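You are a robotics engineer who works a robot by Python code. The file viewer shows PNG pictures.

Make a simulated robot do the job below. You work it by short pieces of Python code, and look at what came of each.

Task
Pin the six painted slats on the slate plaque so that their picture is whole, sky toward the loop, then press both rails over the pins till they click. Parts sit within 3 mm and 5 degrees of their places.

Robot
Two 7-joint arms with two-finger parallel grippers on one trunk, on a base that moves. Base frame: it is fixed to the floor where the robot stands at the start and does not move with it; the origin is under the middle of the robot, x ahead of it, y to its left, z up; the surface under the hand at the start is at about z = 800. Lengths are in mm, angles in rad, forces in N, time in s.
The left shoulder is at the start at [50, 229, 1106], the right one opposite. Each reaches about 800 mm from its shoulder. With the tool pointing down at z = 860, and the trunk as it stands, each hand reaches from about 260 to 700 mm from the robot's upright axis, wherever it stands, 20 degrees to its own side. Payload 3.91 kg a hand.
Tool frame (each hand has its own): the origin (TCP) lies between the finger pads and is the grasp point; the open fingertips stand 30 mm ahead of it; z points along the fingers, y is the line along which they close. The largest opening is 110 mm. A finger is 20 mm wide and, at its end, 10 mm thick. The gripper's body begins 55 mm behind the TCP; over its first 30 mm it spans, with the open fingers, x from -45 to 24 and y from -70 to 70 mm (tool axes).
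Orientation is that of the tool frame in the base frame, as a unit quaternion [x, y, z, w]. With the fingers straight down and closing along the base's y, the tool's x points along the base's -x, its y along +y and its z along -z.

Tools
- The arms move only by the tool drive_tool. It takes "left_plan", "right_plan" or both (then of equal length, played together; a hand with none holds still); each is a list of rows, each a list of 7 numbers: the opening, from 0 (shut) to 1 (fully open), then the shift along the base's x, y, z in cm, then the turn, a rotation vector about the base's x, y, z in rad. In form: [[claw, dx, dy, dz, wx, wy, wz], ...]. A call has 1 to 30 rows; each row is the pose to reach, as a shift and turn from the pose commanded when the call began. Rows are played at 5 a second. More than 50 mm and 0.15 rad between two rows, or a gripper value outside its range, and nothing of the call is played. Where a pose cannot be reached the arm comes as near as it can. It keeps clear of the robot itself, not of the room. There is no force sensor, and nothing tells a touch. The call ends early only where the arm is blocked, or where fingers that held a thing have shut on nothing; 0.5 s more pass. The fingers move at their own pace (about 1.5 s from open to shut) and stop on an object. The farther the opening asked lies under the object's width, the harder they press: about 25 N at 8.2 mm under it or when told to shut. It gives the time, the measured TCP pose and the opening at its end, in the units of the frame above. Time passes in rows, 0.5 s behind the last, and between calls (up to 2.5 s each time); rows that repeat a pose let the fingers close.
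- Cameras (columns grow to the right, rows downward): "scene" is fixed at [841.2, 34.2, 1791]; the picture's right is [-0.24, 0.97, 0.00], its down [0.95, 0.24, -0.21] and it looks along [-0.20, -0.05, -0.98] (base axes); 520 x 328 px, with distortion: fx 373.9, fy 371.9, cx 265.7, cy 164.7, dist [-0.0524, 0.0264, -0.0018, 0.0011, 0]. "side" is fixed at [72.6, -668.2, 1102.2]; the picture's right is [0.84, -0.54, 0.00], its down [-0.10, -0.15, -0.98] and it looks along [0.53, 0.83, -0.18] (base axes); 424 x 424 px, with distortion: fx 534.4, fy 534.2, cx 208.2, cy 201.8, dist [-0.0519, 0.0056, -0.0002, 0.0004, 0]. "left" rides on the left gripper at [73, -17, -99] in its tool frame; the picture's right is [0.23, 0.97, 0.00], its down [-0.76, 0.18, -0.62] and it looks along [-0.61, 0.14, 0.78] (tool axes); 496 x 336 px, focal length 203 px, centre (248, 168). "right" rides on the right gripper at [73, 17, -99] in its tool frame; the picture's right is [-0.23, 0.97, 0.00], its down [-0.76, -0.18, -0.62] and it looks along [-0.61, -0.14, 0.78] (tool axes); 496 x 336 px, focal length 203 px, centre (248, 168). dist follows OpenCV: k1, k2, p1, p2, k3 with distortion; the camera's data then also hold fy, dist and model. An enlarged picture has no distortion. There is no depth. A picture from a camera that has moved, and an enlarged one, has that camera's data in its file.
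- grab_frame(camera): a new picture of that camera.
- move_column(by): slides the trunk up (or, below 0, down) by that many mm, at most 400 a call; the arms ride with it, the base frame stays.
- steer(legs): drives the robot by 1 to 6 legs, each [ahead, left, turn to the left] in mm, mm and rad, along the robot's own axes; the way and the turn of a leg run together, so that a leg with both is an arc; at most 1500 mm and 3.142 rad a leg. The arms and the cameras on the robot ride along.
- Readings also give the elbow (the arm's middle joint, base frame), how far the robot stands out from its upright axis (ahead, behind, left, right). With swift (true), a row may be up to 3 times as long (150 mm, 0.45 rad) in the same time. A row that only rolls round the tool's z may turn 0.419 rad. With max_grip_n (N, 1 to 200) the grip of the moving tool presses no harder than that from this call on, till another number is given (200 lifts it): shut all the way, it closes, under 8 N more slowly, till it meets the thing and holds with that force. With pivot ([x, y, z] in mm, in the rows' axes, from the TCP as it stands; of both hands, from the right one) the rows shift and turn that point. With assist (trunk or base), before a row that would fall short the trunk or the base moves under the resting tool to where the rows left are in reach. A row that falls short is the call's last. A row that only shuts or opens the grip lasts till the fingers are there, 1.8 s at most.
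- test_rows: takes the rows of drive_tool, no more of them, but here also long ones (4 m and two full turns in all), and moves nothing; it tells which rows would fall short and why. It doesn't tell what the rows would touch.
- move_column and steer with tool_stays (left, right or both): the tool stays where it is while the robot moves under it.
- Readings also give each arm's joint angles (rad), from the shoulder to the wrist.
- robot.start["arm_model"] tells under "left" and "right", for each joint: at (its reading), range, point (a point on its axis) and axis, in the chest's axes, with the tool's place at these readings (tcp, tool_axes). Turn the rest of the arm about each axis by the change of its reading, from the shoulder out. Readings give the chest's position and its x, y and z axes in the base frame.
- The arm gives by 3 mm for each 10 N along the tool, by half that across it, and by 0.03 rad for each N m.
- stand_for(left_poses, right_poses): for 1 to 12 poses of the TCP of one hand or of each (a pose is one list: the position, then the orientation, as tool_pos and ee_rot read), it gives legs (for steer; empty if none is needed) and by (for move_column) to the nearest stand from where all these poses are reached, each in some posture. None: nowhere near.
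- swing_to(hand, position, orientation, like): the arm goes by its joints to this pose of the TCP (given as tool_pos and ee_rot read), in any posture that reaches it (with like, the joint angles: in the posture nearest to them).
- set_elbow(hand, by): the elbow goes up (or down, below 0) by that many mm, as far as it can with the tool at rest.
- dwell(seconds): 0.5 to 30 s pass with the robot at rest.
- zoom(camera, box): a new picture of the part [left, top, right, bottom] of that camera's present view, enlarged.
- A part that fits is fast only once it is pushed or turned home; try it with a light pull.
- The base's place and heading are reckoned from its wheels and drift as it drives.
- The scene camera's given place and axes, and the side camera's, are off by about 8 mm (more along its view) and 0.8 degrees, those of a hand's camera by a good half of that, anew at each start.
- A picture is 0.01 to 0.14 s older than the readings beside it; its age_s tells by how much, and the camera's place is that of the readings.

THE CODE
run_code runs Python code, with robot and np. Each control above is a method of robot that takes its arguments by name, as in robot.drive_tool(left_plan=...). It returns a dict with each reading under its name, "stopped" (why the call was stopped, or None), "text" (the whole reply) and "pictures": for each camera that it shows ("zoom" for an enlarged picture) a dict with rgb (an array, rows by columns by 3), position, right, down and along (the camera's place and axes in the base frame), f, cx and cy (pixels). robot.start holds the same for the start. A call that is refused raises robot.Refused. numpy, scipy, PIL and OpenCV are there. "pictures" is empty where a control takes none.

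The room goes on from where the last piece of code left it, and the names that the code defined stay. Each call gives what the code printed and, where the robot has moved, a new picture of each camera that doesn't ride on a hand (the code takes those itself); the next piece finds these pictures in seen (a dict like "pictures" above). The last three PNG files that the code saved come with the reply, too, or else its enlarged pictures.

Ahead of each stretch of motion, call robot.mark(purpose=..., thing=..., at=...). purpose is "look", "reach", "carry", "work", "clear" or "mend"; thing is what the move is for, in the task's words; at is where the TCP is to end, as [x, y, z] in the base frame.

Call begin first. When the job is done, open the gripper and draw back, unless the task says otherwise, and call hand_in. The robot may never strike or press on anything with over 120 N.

Request:
begin()

```text
The code runs in /workdir/runs/start0.
time_s: 0.0
left_tool_pos: [310.6, 165.9, 1065.7]
left_ee_rot: [-0.001, 1.0, -0.001, 0.0]
left_width: 110.0
left_joint angles: [1.81, 0.846, -1.258, 2.22, -1.133, 1.852, -1.677]
left_elbow: [262.3, 449.4, 1164.4]
right_tool_pos: [496.2, -223.2, 1111.6]
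right_ee_rot: [-0.001, 1.0, 0.0, 0.0]
right_width: 110.0
right_joint angles: [1.81, 0.672, -1.299, 1.429, -1.429, 2.011, -2.327]
right_elbow: [296.0, -406.2, 1173.5]
trunk travel left (down, up): [-326.0, 177.0]
robot x, y, heading: [0.6, -0.1, -0.005]
stands out: [544.0, 295.0, 514.0, 477.0]
chest position: [0.8, -0.1, 1106.1]
chest axes: [[1.0, 0.0, 0.0], [0.0, 1.0, 0.0], [0.0, 0.0, 1.0]]
at 0 s; pictures: scene, side
```

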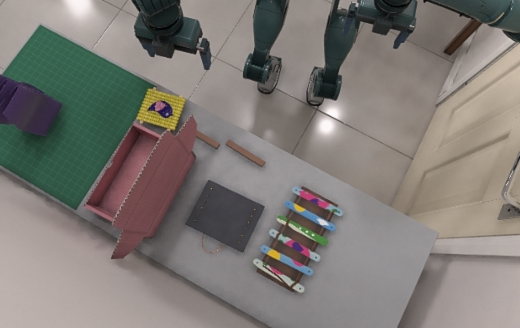

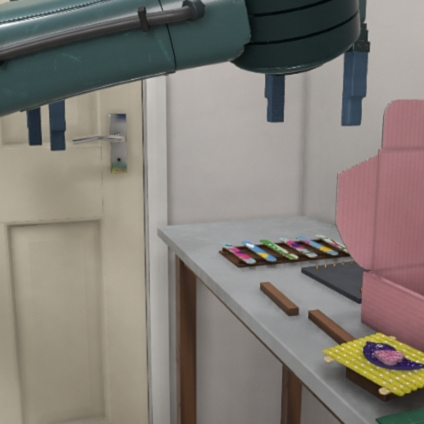

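```python
from PIL import Image
import cv2, json
print(robot.start.keys())
print(robot.start['text'])
print(robot.start['arm_model'])
def save(p,name,scale=1):
    im=Image.fromarray(np.asarray(p['rgb']).astype(np.uint8))
    if scale!=1: im=im.resize((int(im.width*scale),int(im.height*scale)),Image.LANCZOS)
    im.save(name)
def zm(cam,box):
    r=robot.zoom(camera=cam,box=box); return r['pictures']['zoom']
z1=zm('scene',[160,120,360,310]); print({k:v for k,v in z1.items() if k!='rgb'}, z1['rgb'].shape)
z2=zm('scene',[245,180,350,300]); print({k:v for k,v in z2.items() if k!='rgb'}, z2['rgb'].shape)
z3=zm('scene',[175,170,275,265])
save(z1,'z1.png');save(z2,'z2.png');save(z3,'z3.png')
```

```text
dict_keys(['stopped', 'text', 'time_s', 'left_tool_pos', 'left_ee_rot', 'left_width', 'left_joint angles', 'left_elbow', 'right_tool_pos', 'right_ee_rot', 'right_width', 'right_joint angles', 'right_elbow', 'trunk travel left (down, up)', 'robot x, y, heading', 'stands out', 'chest position', 'chest axes', 'pictures', 'arm_model'])
time_s: 0.0
left_tool_pos: [310.6, 165.9, 1065.7]
left_ee_rot: [-0.001, 1.0, -0.001, 0.0]
left_width: 110.0
left_joint angles: [1.81, 0.846, -1.258, 2.22, -1.133, 1.852, -1.677]
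left_elbow: [262.3, 449.4, 1164.4]
right_tool_pos: [496.2, -223.2, 1111.6]
right_ee_rot: [-0.001, 1.0, 0.0, 0.0]
right_width: 110.0
right_joint angles: [1.81, 0.672, -1.299, 1.429, -1.429, 2.011, -2.327]
right_elbow: [296.0, -406.2, 1173.5]
trunk travel left (down, up): [-326.0, 177.0]
robot x, y, heading: [0.6, -0.1, -0.005]
stands out: [544.0, 295.0, 514.0, 477.0]
chest position: [0.8, -0.1, 1106.1]
chest axes: [[1.0, 0.0, 0.0], [0.0, 1.0, 0.0], [0.0, 0.0, 1.0]]
{'left': {'at': [1.80991, 0.84631, -1.25751, 2.21988, -1.13237, 1.85162, -1.67813], 'range': [[-1.15192, 2.96706], [-0.40143, 2.56563], [-2.56563, 2.56563], [0.03491, 2.51327], [-2.86234, 2.86234], [-2.00713, 2.00713], [-3.00197, 3.00197]], 'point': [[50.0, 164.6, 0.0], [50.0, 229.0, 0.0], [109.9, 298.6, 14.6], [262.0, 448.5, 58.0], [289.7, 361.2, 92.9], [310.9, 166.4, 149.6], [311.0, 166.3, 94.6]], 'axis': [[0.0, -1.0, 0.0], [-0.2369, 0.0, 0.9715], [-0.6439, -0.7489, -0.157], [0.4495, -0.2042, -0.8696], [-0.104, 0.9549, -0.278], [0.9941, 0.1084, 0.0002], [-0.0003, 0.0009, 1.0]], 'slides': [False, False, False, False, False, False, False], 'tcp': [311.0, 166.2, -40.4], 'tool_axes': [[-1.0, -0.0012, -0.0003], [-0.0012, 1.0, -0.0009], [0.0003, -0.0009, -1.0]]}, 'right': {'at': [1.8106, 0.6723, -1.2987, 1.42977, -1.42977, 2.00992, -2.32652], 'range': [[-1.15192, 2.96706], [-0.40143, 2.56563], [-2.56563, 2.56563], [0.03491, 2.51327], [-2.86234, 2.86234], [-2.00713, 2.00713], [-3.00197, 3.00197]], 'point': [[50.0, -164.6, 0.0], [50.0, -229.0, 0.0], [120.7, -286.9, 17.3], [296.0, -407.0, 65.7], [369.2, -358.2, 109.1], [495.8, -223.8, 195.9], [495.8, -223.8, 140.9]], 'axis': [[0.0, -1.0, 0.0], [0.2375, 0.0, -0.9714], [0.76, -0.6228, 0.1858], [-0.3913, -0.2102, 0.8959], [0.6206, 0.6586, 0.4256], [-0.7278, 0.6858, 0.0],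 [0.0003, 0.0003, -1.0]], 'slides': [False, False, False, False, False, False, False], 'tcp': [495.8, -223.8, 5.9], 'tool_axes': [[-1.0, 0.0, -0.0003], [0.0, 1.0, 0.0003], [0.0003, 0.0003, -1.0]]}}
{'position': array([ 841.2,   34.2, 1791. ]), 'right': array([-0.242 ,  0.9703,  0.    ]), 'down': array([ 0.9494,  0.2368, -0.2061]), 'along': array([-0.2   , -0.0499, -0.9785]), 'f': 633.4, 'cx': 270.0, 'cy': 76.3, 'age_s': 0.115} (327, 520, 3)
{'position': array([ 841.2,   34.2, 1791. ]), 'right': array([-0.242 ,  0.9703,  0.    ]), 'down': array([ 0.9494,  0.2368, -0.2061]), 'along': array([-0.2   , -0.0499, -0.9785]), 'f': 1002.9, 'cx': 173.9, 'cy': -41.3, 'age_s': 0.115} (327, 520, 3)
at 0 s; pictures: z1.png, z2.png, z3.png
```

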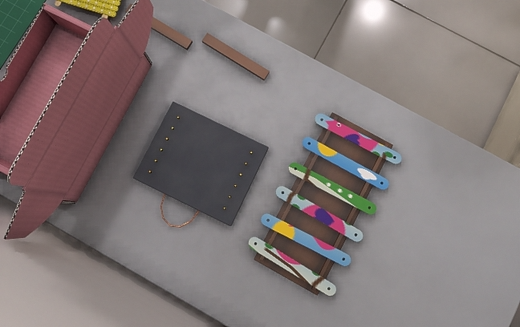

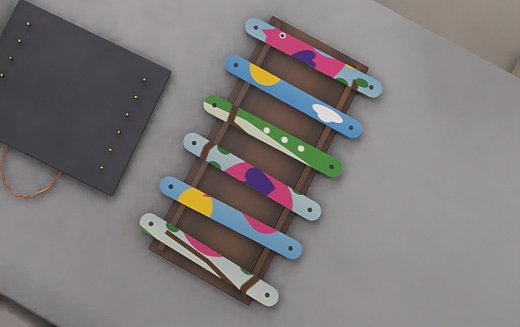

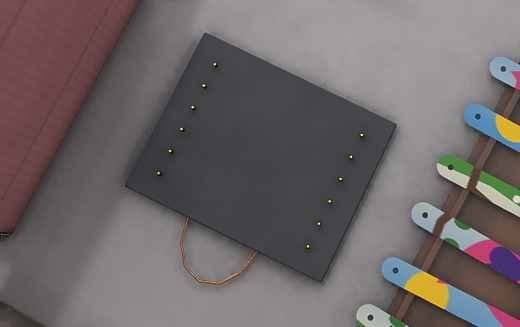

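```python
def cam(p): return {k:(np.array(v,float) if k!='rgb' else v) for k,v in p.items() if k in('rgb','position','right','down','along','f','cx','cy')}
def ray(p,u,v):
    d=np.array(p['along'])+np.array(p['right'])*(u-p['cx'])/p['f']+np.array(p['down'])*(v-p['cy'])/p['f']
    return d
def back(p,u,v,z):
    d=ray(p,u,v); o=np.array(p['position']); return o+d*(z-o[2])/d[2]
def proj(p,P):
    P=np.asarray(P,float)-np.array(p['position']); a=P@np.array(p['along'])
    return np.stack([p['cx']+p['f']*(P@np.array(p['right']))/a,p['cy']+p['f']*(P@np.array(p['down']))/a],-1)
tiles=[]
for y in range(125,300,40):
    for x in range(170,340,70):
        tiles.append(zm('scene',[x,y,x+86,y+54]))
print(tiles[0]['f'],len(tiles))
def ortho(pics,x0,x1,y0,y1,z,res):
    # image: up=+x, left=+y
    xs=np.arange(x1,x0,-res); ys=np.arange(y1,y0,-res)
    X,Y=np.meshgrid(xs,ys,indexing='ij'); P=np.stack([X,Y,np.full_like(X,z)],-1)
    acc=np.zeros(X.shape+(3,)); w=np.zeros(X.shape)
    for p in pics:
        uv=proj(p,P).astype(np.float32); H,W=p['rgb'].shape[:2]
        m=(uv[...,0]>1)&(uv[...,0]<W-2)&(uv[...,1]>1)&(uv[...,1]<H-2)
        im=cv2.remap(np.asarray(p['rgb']).astype(np.float32),uv[...,0],uv[...,1],cv2.INTER_CUBIC)
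        acc+=im*m[...,None]; w+=m
    return np.clip(acc/np.maximum(w,1)[...,None],0,255).astype(np.uint8)
o=ortho(tiles,520,1020,-260,260,810,0.4)
Image.fromarray(o).save('o.png')
s1=zm('side',[205,205,375,375]); save(s1,'s1.png',2)
s2=zm('side',[290,240,370,320]); save(s2,'s2.png',2)
```

```text
Traceback (most recent call last):
  File "code2", line 14, in <module>
    tiles.append(zm('scene',[x,y,x+86,y+54]))
                 ~~^^^^^^^^^^^^^^^^^^^^^^^^^
  File "code1", line 12, in zm
    r=robot.zoom(camera=cam,box=box); return r['pictures']['zoom']
Refused: 339 is not a number from 0 to 328
at 0 s; pictures: 014_zoom.png, 015_zoom.png, 016_zoom.png
```

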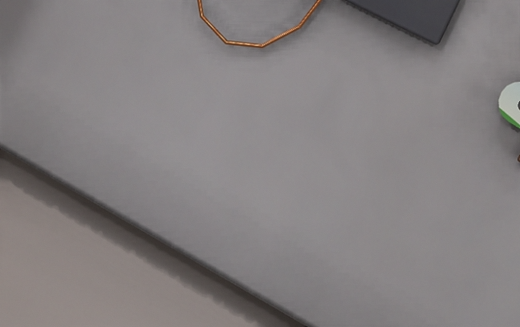

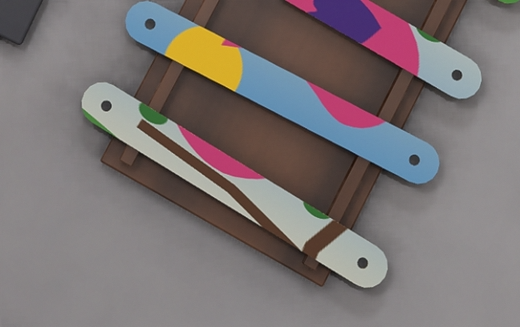

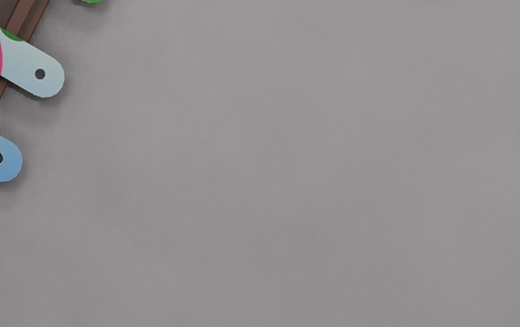

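```python
def ortho(pics,x0,x1,y0,y1,z,res):
    xs=np.arange(x1,x0,-res); ys=np.arange(y1,y0,-res)
    X,Y=np.meshgrid(xs,ys,indexing='ij'); P=np.stack([X,Y,np.full_like(X,z)],-1)
    return sample(pics,P)
def sample(pics,P):
    acc=np.zeros(P.shape[:2]+(3,)); w=np.zeros(P.shape[:2])
    for p in pics:
        uv=proj(p,P).astype(np.float32); H,W=p['rgb'].shape[:2]
        m=(uv[...,0]>1)&(uv[...,0]<W-2)&(uv[...,1]>1)&(uv[...,1]<H-2)&(((P-np.array(p['position']))@np.array(p['along']))>0)
        im=cv2.remap(np.asarray(p['rgb']).astype(np.float32),uv[...,0],uv[...,1],cv2.INTER_CUBIC)
        acc+=im*m[...,None]; w+=m
    return np.clip(acc/np.maximum(w,1)[...,None],0,255).astype(np.uint8)
print(tiles[0]['f'],len(tiles))
o=ortho(tiles,540,1000,-260,260,810,0.4)
Image.fromarray(o).save('o.png')
s1=zm('side',[205,205,375,375]); save(s1,'s1.png',2)
s2=zm('side',[290,240,370,320]); save(s2,'s2.png',2)
```

```text
2246.9 12
at 0 s; pictures: o.png, s1.png, s2.png
```

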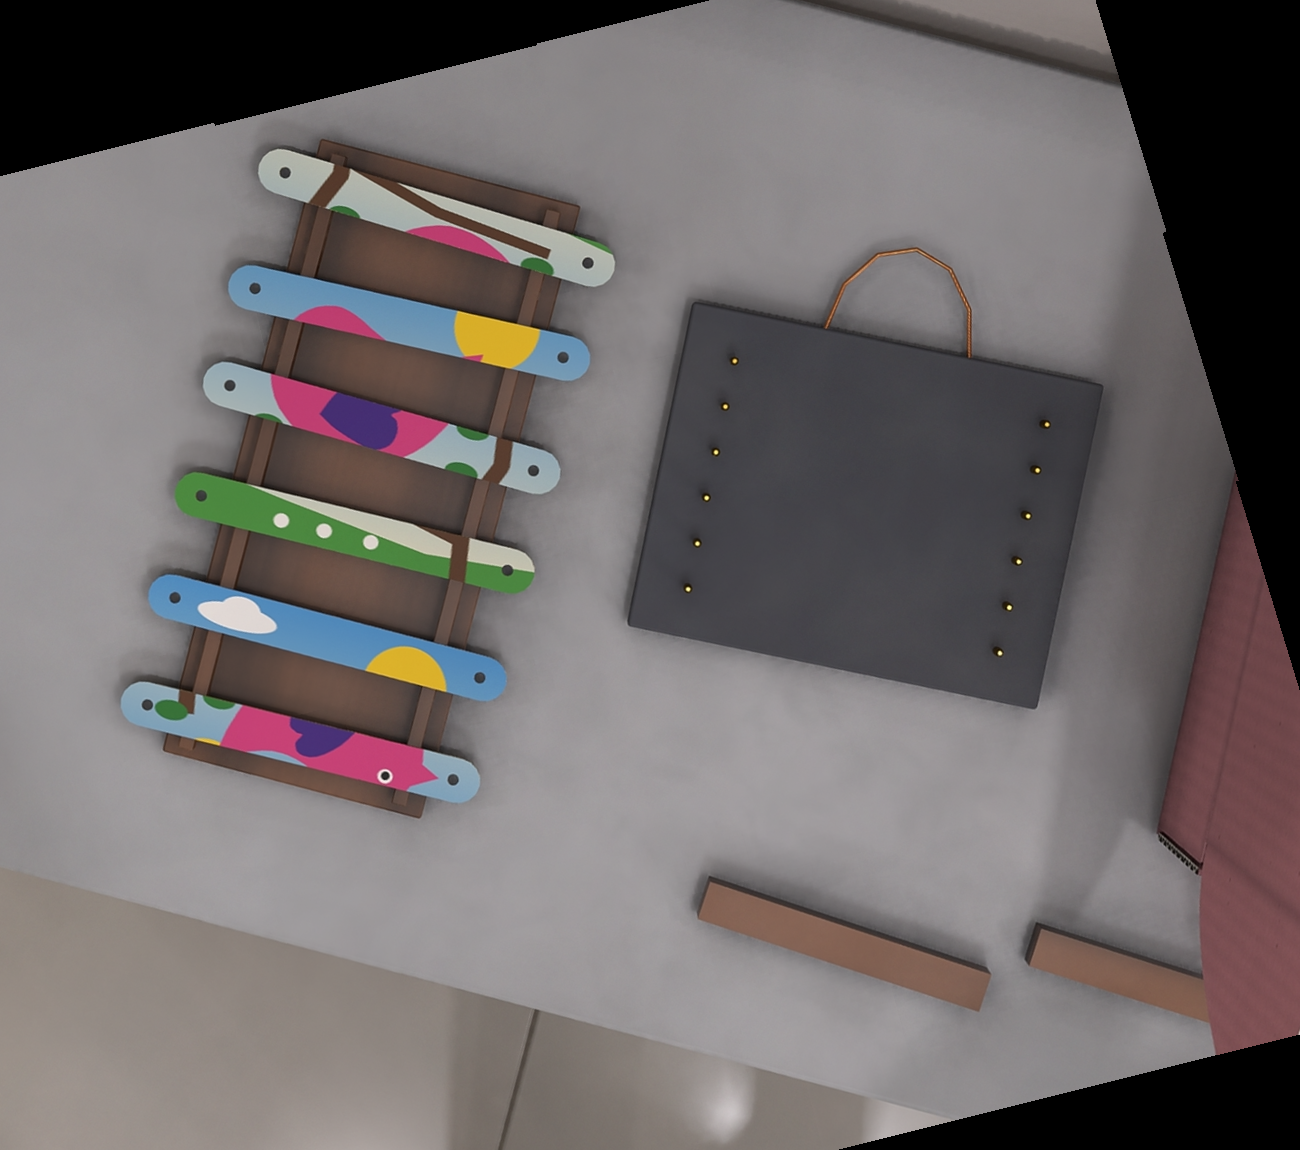

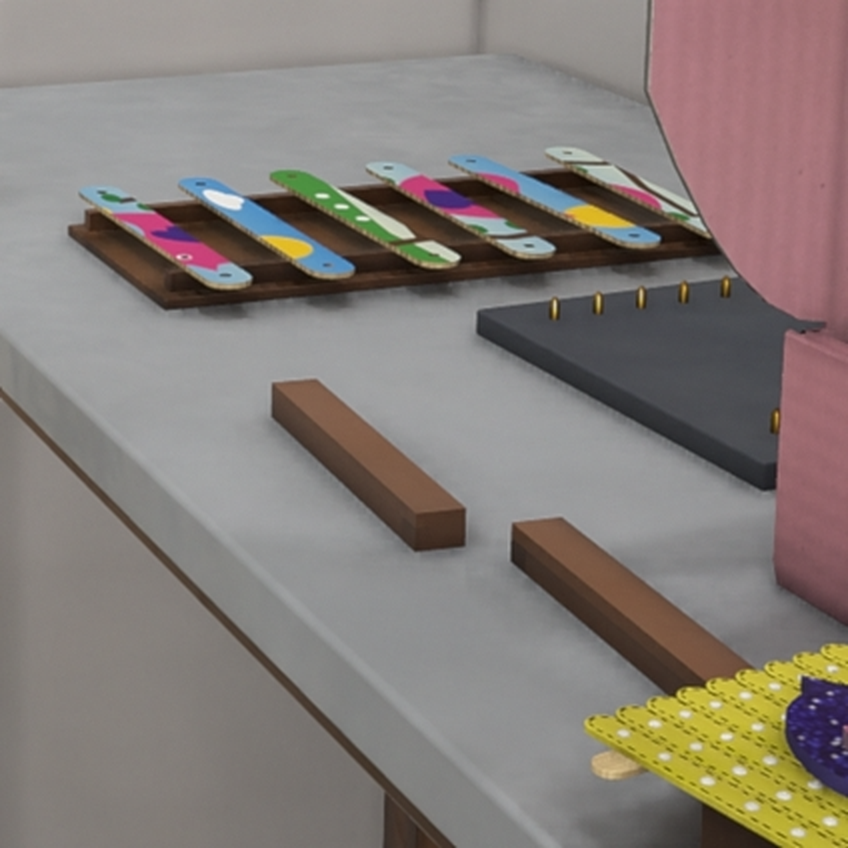

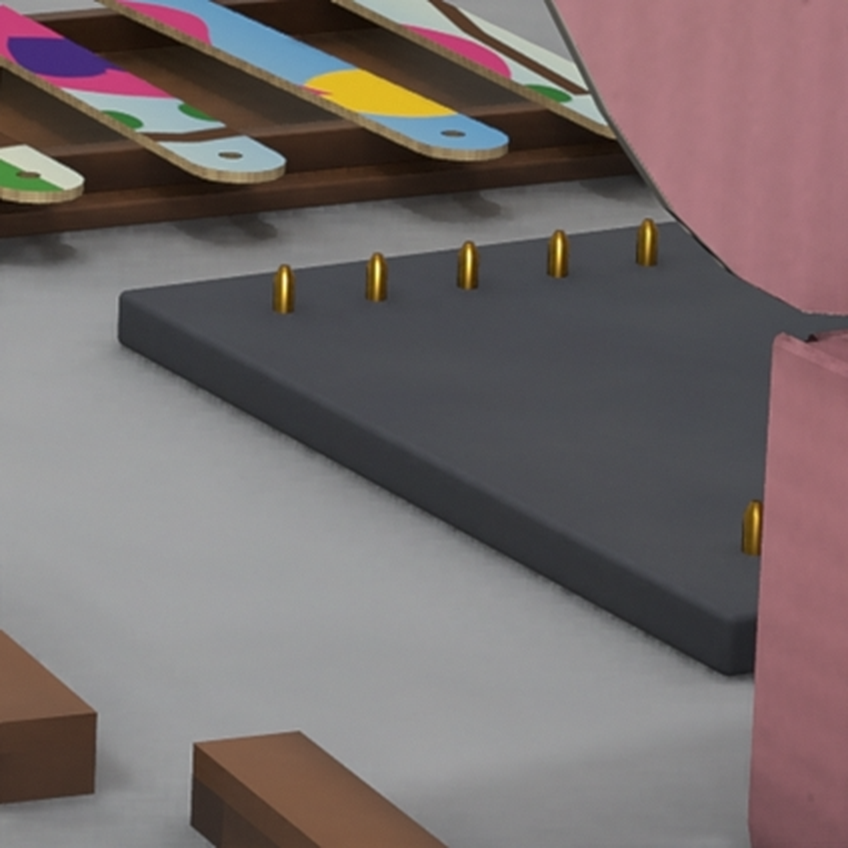

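```python
H={'A':((285,173),(588,263)),'B':((255,288),(563,357)),'C':((230,385),(533,470)),'D':((201,495),(507,570)),'E':((175,597),(480,678)),'F':((147,705),(453,779))}
def strip(k,flip):
    a,b=[np.array(h,float) for h in H[k]]
    if flip:a,b=b,a
    c=(a+b)/2; e=(b-a)/np.linalg.norm(b-a); n=np.array([-e[1],e[0]])
    U,V=np.meshgrid(np.arange(-190,190,.4),np.arange(-23,23,.4))
    P=c+U[...,None]*e+V[...,None]*n
    return cv2.remap(o,P[...,0].astype(np.float32),P[...,1].astype(np.float32),cv2.INTER_CUBIC)
comp=np.vstack([strip(*s) for s in [('E',0),('B',0),('F',1),('C',0),('A',1),('D',0)]])
Image.fromarray(comp).save('comp.png')
a=zm('scene',[110,0,260,95]); b=zm('scene',[70,100,240,270]); c=zm('scene',[230,0,440,130]); d=zm('scene',[150,105,236,159])
Image.fromarray(np.vstack([np.hstack([a['rgb'],c['rgb']]),np.hstack([b['rgb'],d['rgb']])])).resize((1560,981),Image.LANCZOS).save('g.png')
l=robot.grab_frame(camera='left')['pictures']['left']; r=robot.grab_frame(camera='right')['pictures']['right']
s=zm('side',[0,80,90,170]); s_=zm('side',[240,0,390,150])
print(s['rgb'].shape,l['rgb'].shape)
W=Image.new('RGB',(992,760)); W.paste(Image.fromarray(l['rgb']),(0,0)); W.paste(Image.fromarray(r['rgb']),(496,0)); W.paste(Image.fromarray(s['rgb']),(0,336)); W.paste(Image.fromarray(s_['rgb']),(496,336)); W.resize((1488,1140),Image.LANCZOS).save('h.png')
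L0,R0=l,r
print({k:v for k,v in l.items() if k!='rgb'})
```

```text
(424, 424, 3) (336, 496, 3)
{'position': array([ 237.9,  148.4, 1163.6]), 'right': array([-0.2284,  0.9736, -0.0011]), 'down': array([0.7607, 0.1792, 0.6239]), 'along': array([ 0.6076,  0.1416, -0.7815]), 'f': 203.2, 'cx': 248.0, 'cy': 168.0, 'age_s': 0.132}
at 0 s; pictures: comp.png, g.png, h.png
```

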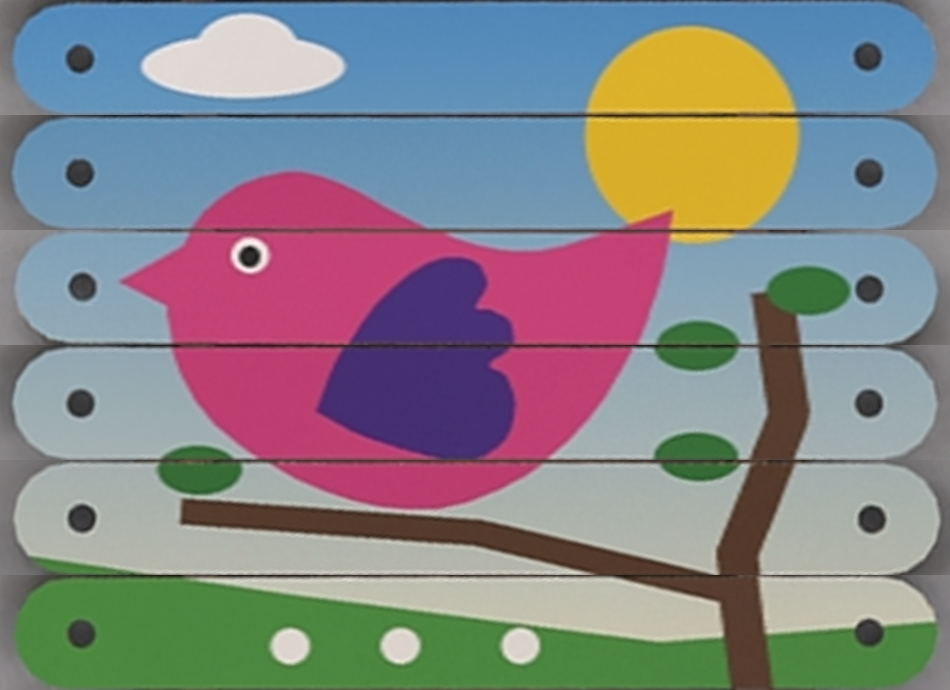

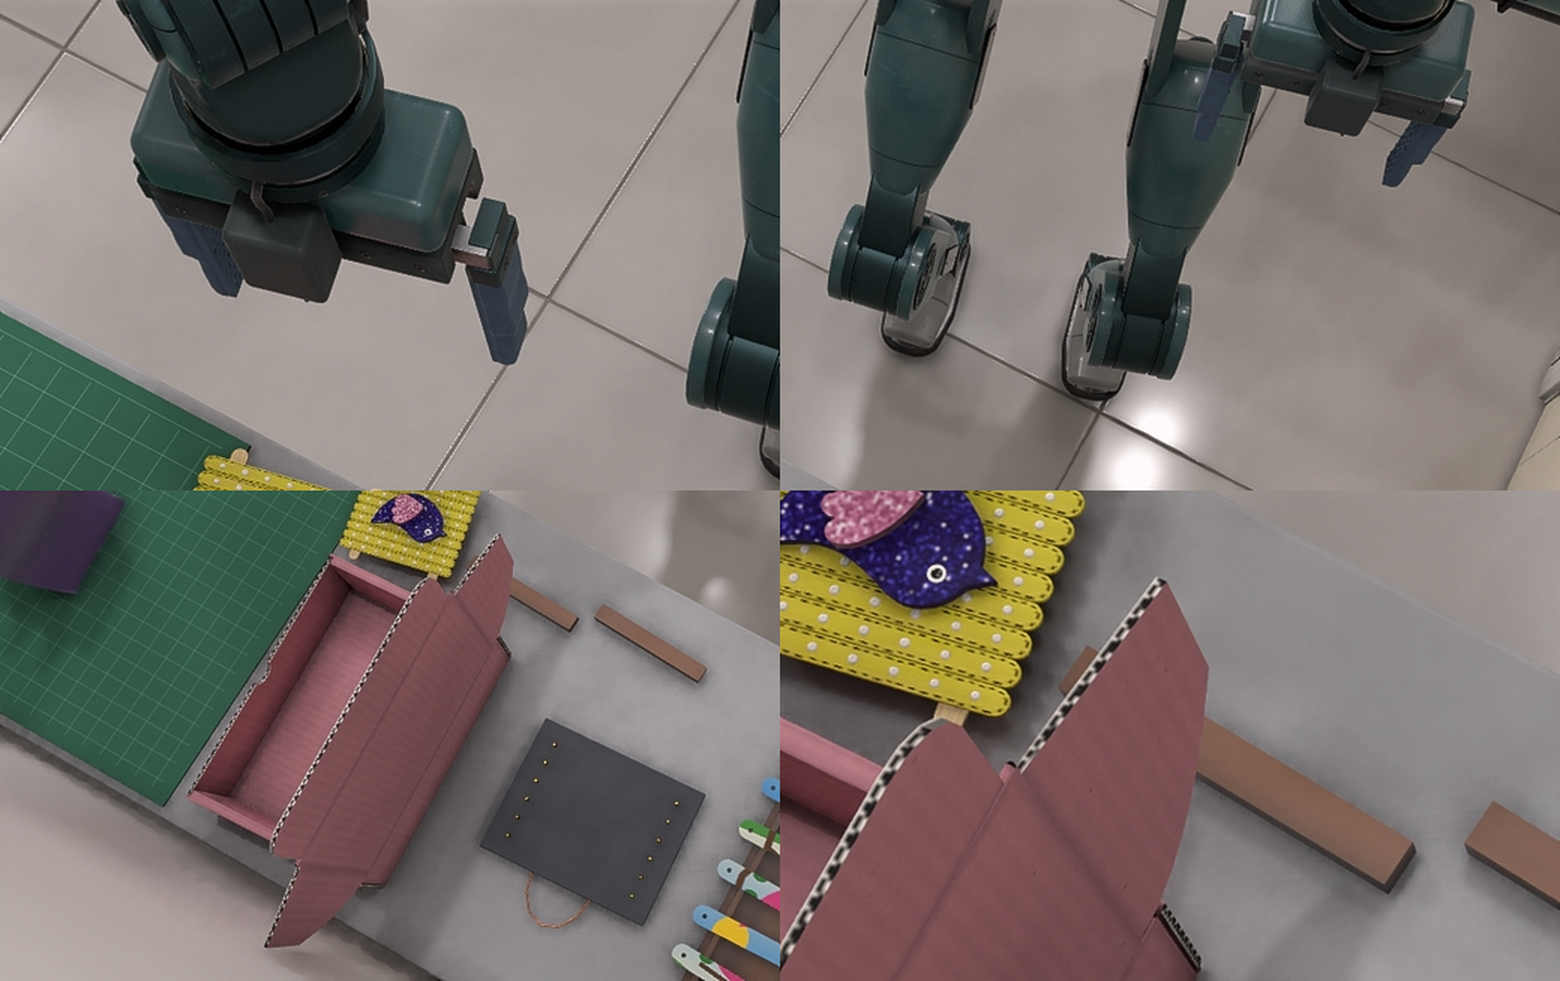

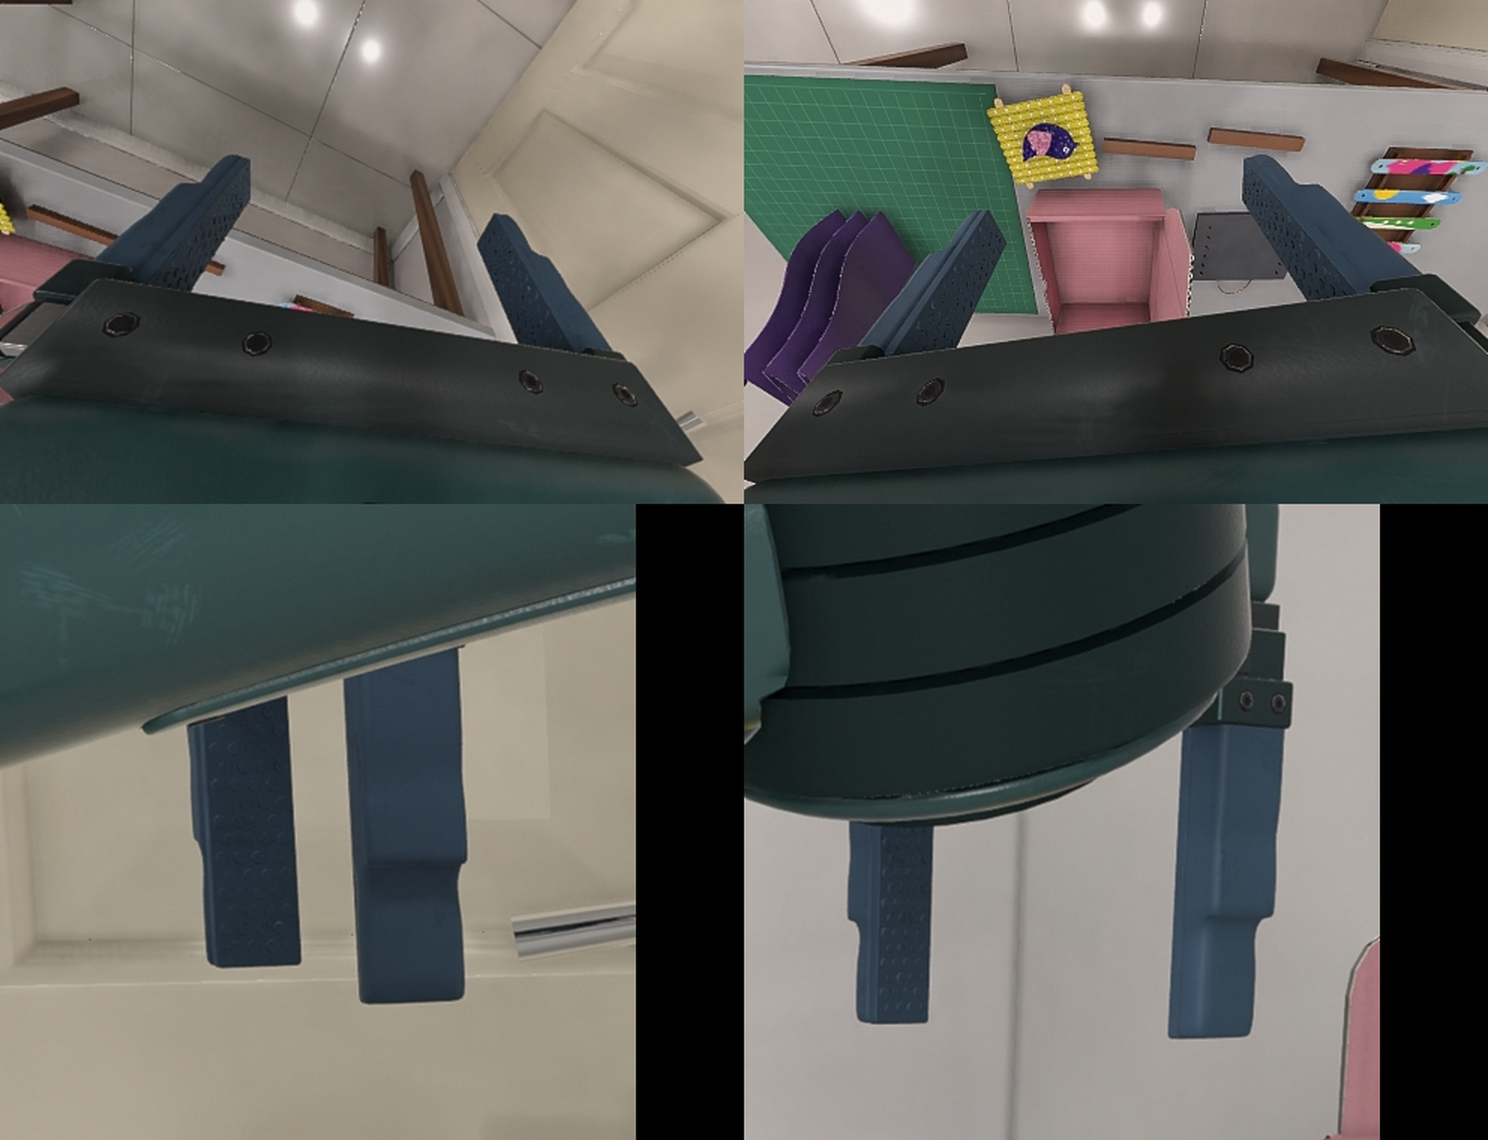

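```python
sd=zm('side',[300,90,424,214]); sd2=zm('side',[300,200,424,324]); sd3=zm('side',[250,250,424,424])
Image.fromarray(np.hstack([sd['rgb'],sd2['rgb']])).resize((1696,848),Image.LANCZOS).save('a.png')
ra=zm('right',[215,70,385,200]); save(ra,'b.png',3)
rb=zm('right',[380,85,496,180]); save(rb,'c.png',3)
print(ra['rgb'].shape)
```

```text
(336, 496, 3)
at 0 s; pictures: a.png, b.png, c.png
```

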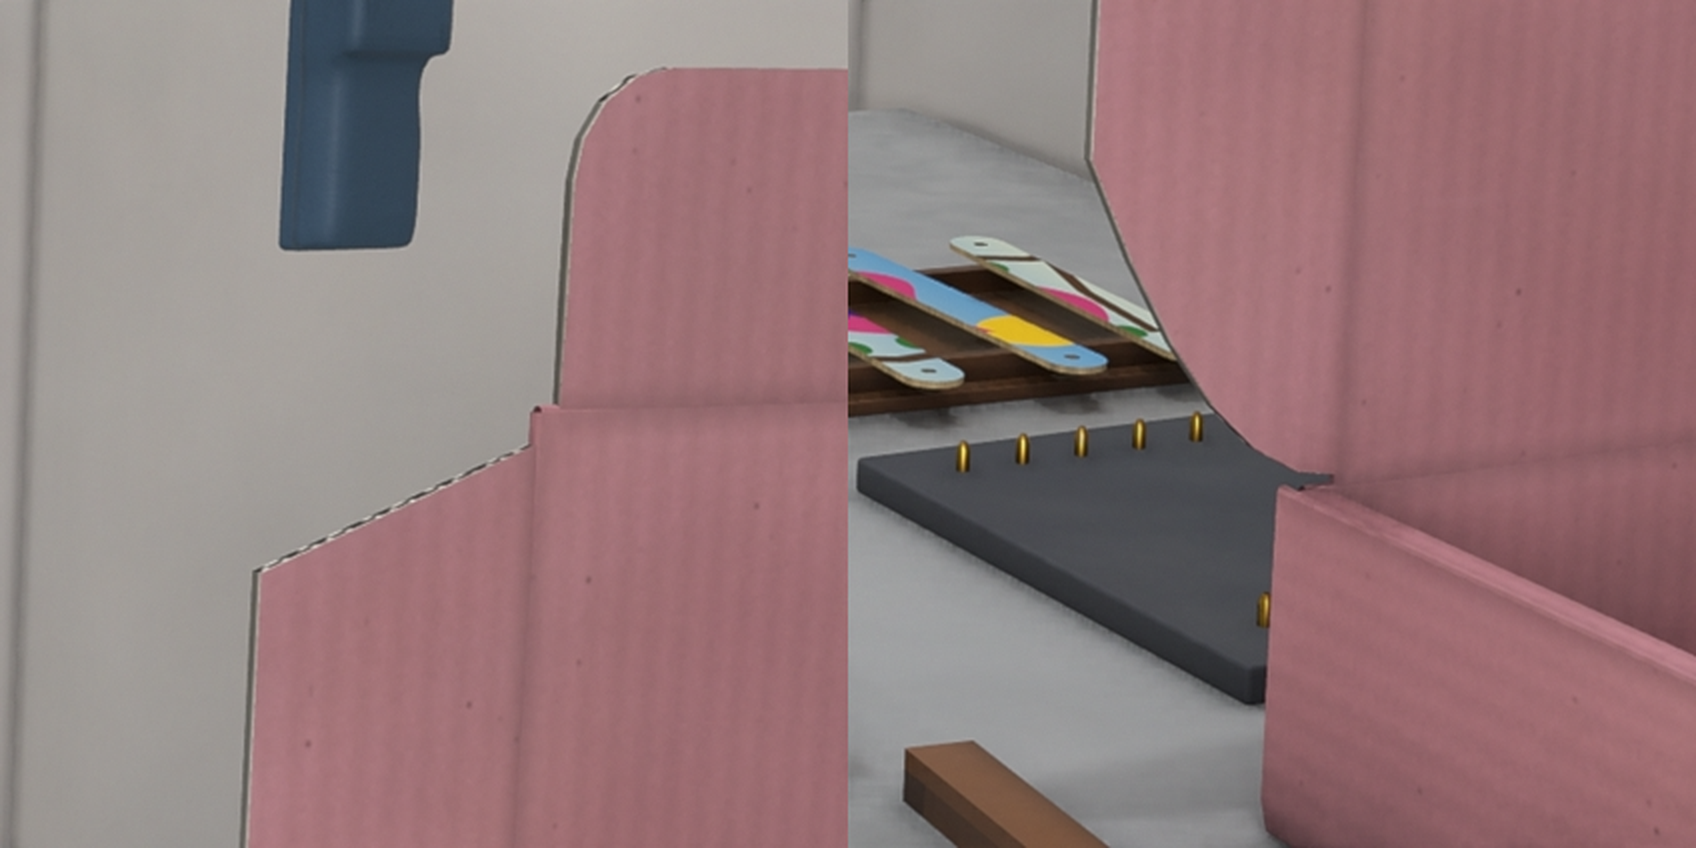

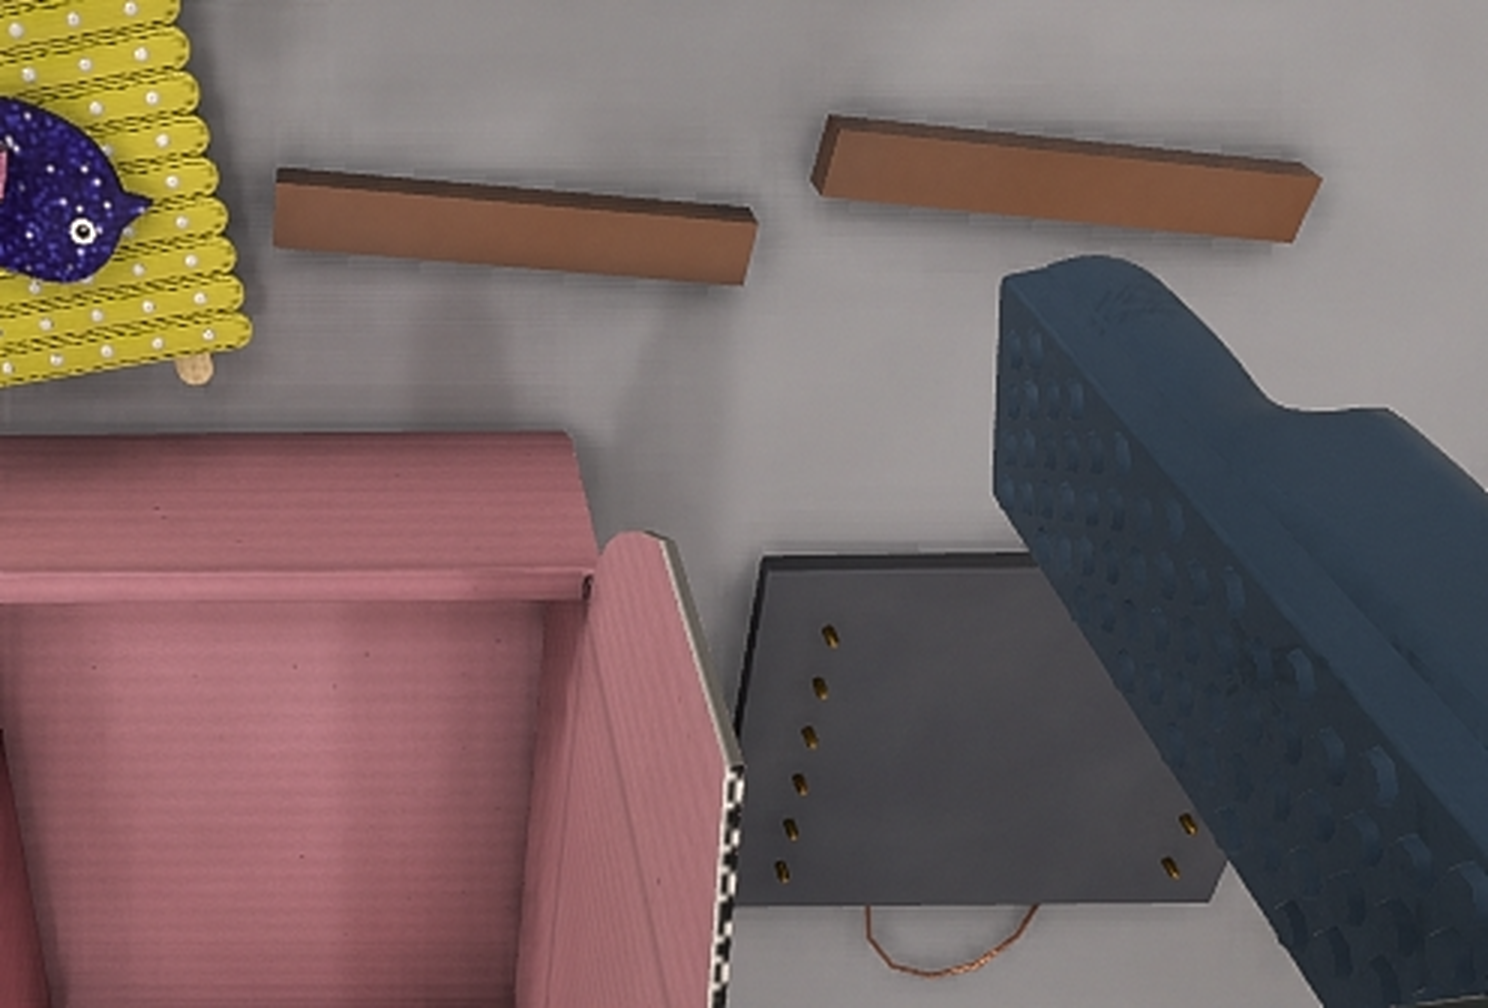

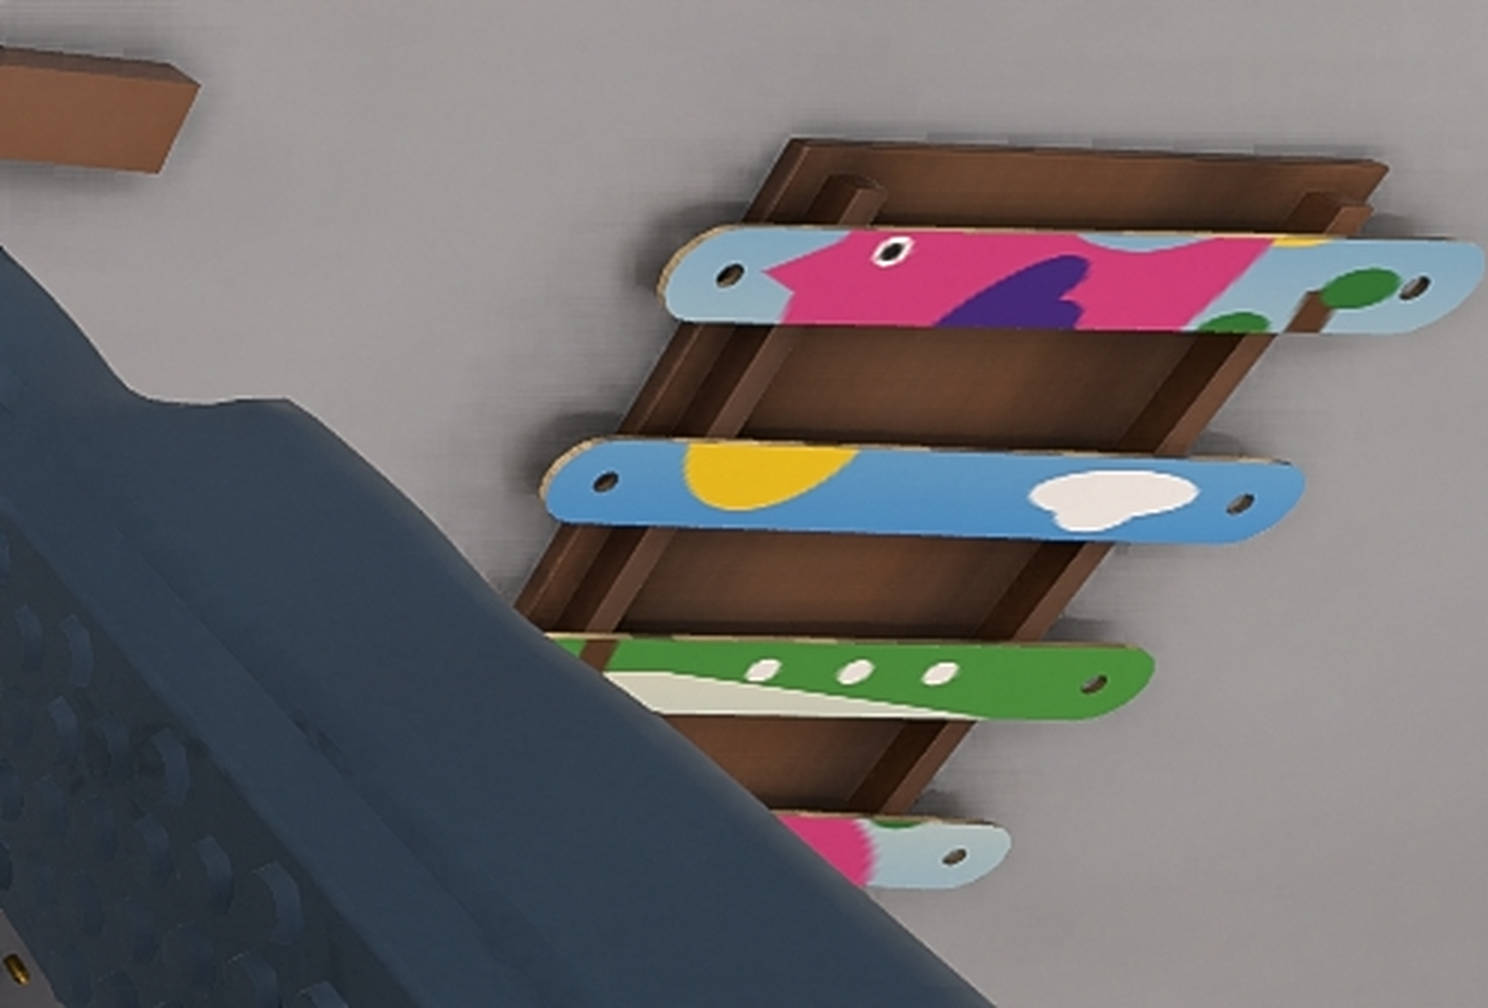

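```python
from scipy.spatial.transform import Rotation as Rot
from scipy.optimize import least_squares
np.set_printoptions(precision=2,suppress=True,linewidth=160)
def camR(p):
    M=np.stack([p['right'],p['down'],p['along']],1); U,_,V=np.linalg.svd(M); return U@V
def nrm(p,u,v): return np.array([(u-p['cx'])/p['f'],(v-p['cy'])/p['f']])
OB=[]
def ob(c,p,name,X,Y,s=1): OB.append((c,np.array(p['position'],float),camR(p),nrm(p,X/s,Y/s),name))
def obo(name,X,Y):
    P=np.array([1000-.4*Y,260-.4*X,810.]); uv=proj(tiles[0],P); ob('scene',tiles[0],name,uv[0]+.5,uv[1]+.5)
for k in H: obo(k+'l',*H[k][0]); obo(k+'r',*H[k][1])
for i,q in enumerate([(735,361),(725,407),(716,452),(706,497),(697,543),(688,589)]): obo('pl%d'%i,*q)
for i,q in enumerate([(1047,424),(1037,470),(1028,516),(1018,561),(1009,607),(1000,652)]): obo('pr%d'%i,*q)
for n,q in {'r1ln':(697,916),'r1lf':(709,881),'r1rf':(991,973),'r1rn':(979,1011),'r2ln':(1029,964),'r2lf':(1041,928),'qln':(628,624),'qrn':(1037,709),'qlf':(694,303),'qrf':(1103,386)}.items(): obo(n,*q)
ob('scene',d,'flap1',1163-780,578-490.5,1.5); ob('scene',d,'flap2',1209-780,668-490.5,1.5); ob('scene',d,'lidc',1012-780,765-490.5,1.5); ob('scene',d,'r2rn',1087-780,646-490.5,1.5); ob('scene',d,'r2rf',1059-780,689-490.5,1.5)
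ob('side',sd,'flap1',257,571,2); ob('side',sd,'lidc',536,408,2); ob('side',sd2,'flap2',1089-848,158,2)
for i,q in zip([5,4,3,2,1],[(285,265),(377,253),(469,241),(559,230),(648,219)]): ob('side',s2,'pl%d'%i,*q,2)
for n,q in {'pr5':(753,500),'Br':(453,133),'Cr':(231,155),'Dr':(28,174),'qln':(119,293),'qrn':(735,624),'r2ln':(194,744),'r2lf':(300,732),'r1rf':(96,712)}.items(): ob('side',s2,n,*q,2)
for n,q in {'Fr':(226,276),'Er':(329,265),'El':(201,184),'Dl':(294,176),'Cl':(388,168),'Bl':(471,161),'Al':(568,153),'r1ln':(273,383),'r1lf':(318,379),'r1rn':(416,513)}.items(): ob('side',s1,n,*q,2)
for n,q in {'r2rn':(276,182),'r2rf':(273,246),'r2ln':(758,223),'r2lf':(743,285),'r1rn':(840,128),'r1rf':(822,196),'r1ln':(1323,178),'r1lf':(1292,242),'pr5':(834,647),'pr4':(824,699),'pr3':(814,748),'pr2':(803,795),'pr1':(794,840),'pr0':(785,882),'pl0':(1177,878),'pl1':(1194,835),'qlf':(1209,902),'qrn':(766,571),'flap1':(733,768),'flap2':(667,540)}.items(): ob('right',ra,n,*q,3)
for n,q in {'Fr':(730,275),'Fl':(1414,287),'Er':(605,481),'El':(1240,503),'Dl':(1093,684),'Cl':(954,856)}.items(): ob('right',rb,n,*q,3)
from collections import Counter
cnt=Counter(x[4] for x in OB); names=[n for n in cnt if cnt[n]>1]
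cams=['scene','side','right']
def tri(obs):
    A=np.zeros((3,3));b=np.zeros(3)
    for o_,d_ in obs:
        d_=d_/np.linalg.norm(d_); M=np.eye(3)-np.outer(d_,d_); A+=M;b+=M@o_
    return np.linalg.solve(A,b)
P0=np.array([tri([(x[1],x[2]@np.r_[x[3],1]) for x in OB if x[4]==n]) for n in names])
def res(v):
    C=v[:18].reshape(3,6); P=v[18:].reshape(-1,3); r=[]
    for c,pos,R,n,name in OB:
        if name not in names: continue
        k=C[cams.index(c)]; q=Rot.from_rotvec(k[3:]).as_matrix().T@(R.T@(P[names.index(name)]-pos)-k[:3])
        r+=list((q[:2]/q[2]-n)/(0.001 if c=='right' else 0.0004))
    for i,sg in enumerate([1,1,.55]): r+=list(C[i,:3]/(sg*np.array([4.5,4.5,7])))+list(C[i,3:]/(sg*.008))
    return np.array(r)
so=least_squares(res,np.r_[np.zeros(18),P0.ravel()],x_scale='jac')
C0=so.x[:18].reshape(3,6); print(C0[:,:3],np.degrees(C0[:,3:]),np.sqrt(np.mean(so.fun**2)))
PT=dict(zip(names,so.x[18:].reshape(-1,3)))
for n in names: print(n,PT[n])
```

```text
[[ -3.19 -10.62 -13.92]
 [ -5.6   -2.77  -0.47]
 [  1.46   0.82  11.49]] [[ 0.76  1.28 -0.16]
 [ 0.15  0.41 -0.17]
 [ 0.   -0.23 -0.61]] 0.591537504744936
Al [907.34 160.4  818.32]
Bl [860.85 172.94 818.2 ]
Br [832.75  48.58 818.25]
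Cl [821.61 183.31 817.99]
Cr [787.24  60.72 818.05]
Dl [777.37 195.01 817.96]
Dr [746.79  71.37 818.1 ]
El [735.82 206.01 817.83]
Er [703.1   82.35 817.98]
Fl [692.17 217.49 817.61]
Fr [662.07  93.55 817.56]
pl0 [831.06 -20.55 821.89]
pl1 [812.74 -16.7  821.32]
pl2 [794.48 -12.88 821.17]
pl3 [776.39  -8.86 821.09]
pl4 [757.85  -5.19 821.02]
pl5 [739.37  -1.61 821.  ]
pr0 [ 805.6  -145.38  821.65]
pr1 [ 787.22 -141.48  821.93]
pr2 [ 768.78 -137.89  821.93]
pr3 [ 750.69 -133.87  821.78]
pr4 [ 732.24 -130.26  822.  ]
pr5 [ 713.87 -126.48  821.06]
r1ln [605.56  -5.24 814.12]
r1lf [620.32 -10.44 814.4 ]
r1rf [ 582.84 -124.    814.47]
r1rn [ 567.46 -119.26  814.6 ]
r2ln [ 586.42 -139.52  814.19]
r2lf [ 601.39 -144.38  814.4 ]
qln [724.17  22.6  812.14]
qrn [ 690.11 -143.35  811.6 ]
qlf [854.54  -4.46 812.79]
flap1 [ 586.66 -183.02 1017.34]
flap2 [ 586.93 -182.49  950.83]
lidc [ 649.16 -195.96 1046.96]
r2rn [ 550.2  -253.45  815.18]
r2rf [ 565.55 -258.07  814.59]
at 0 s; pictures: none, as the robot has not moved
```

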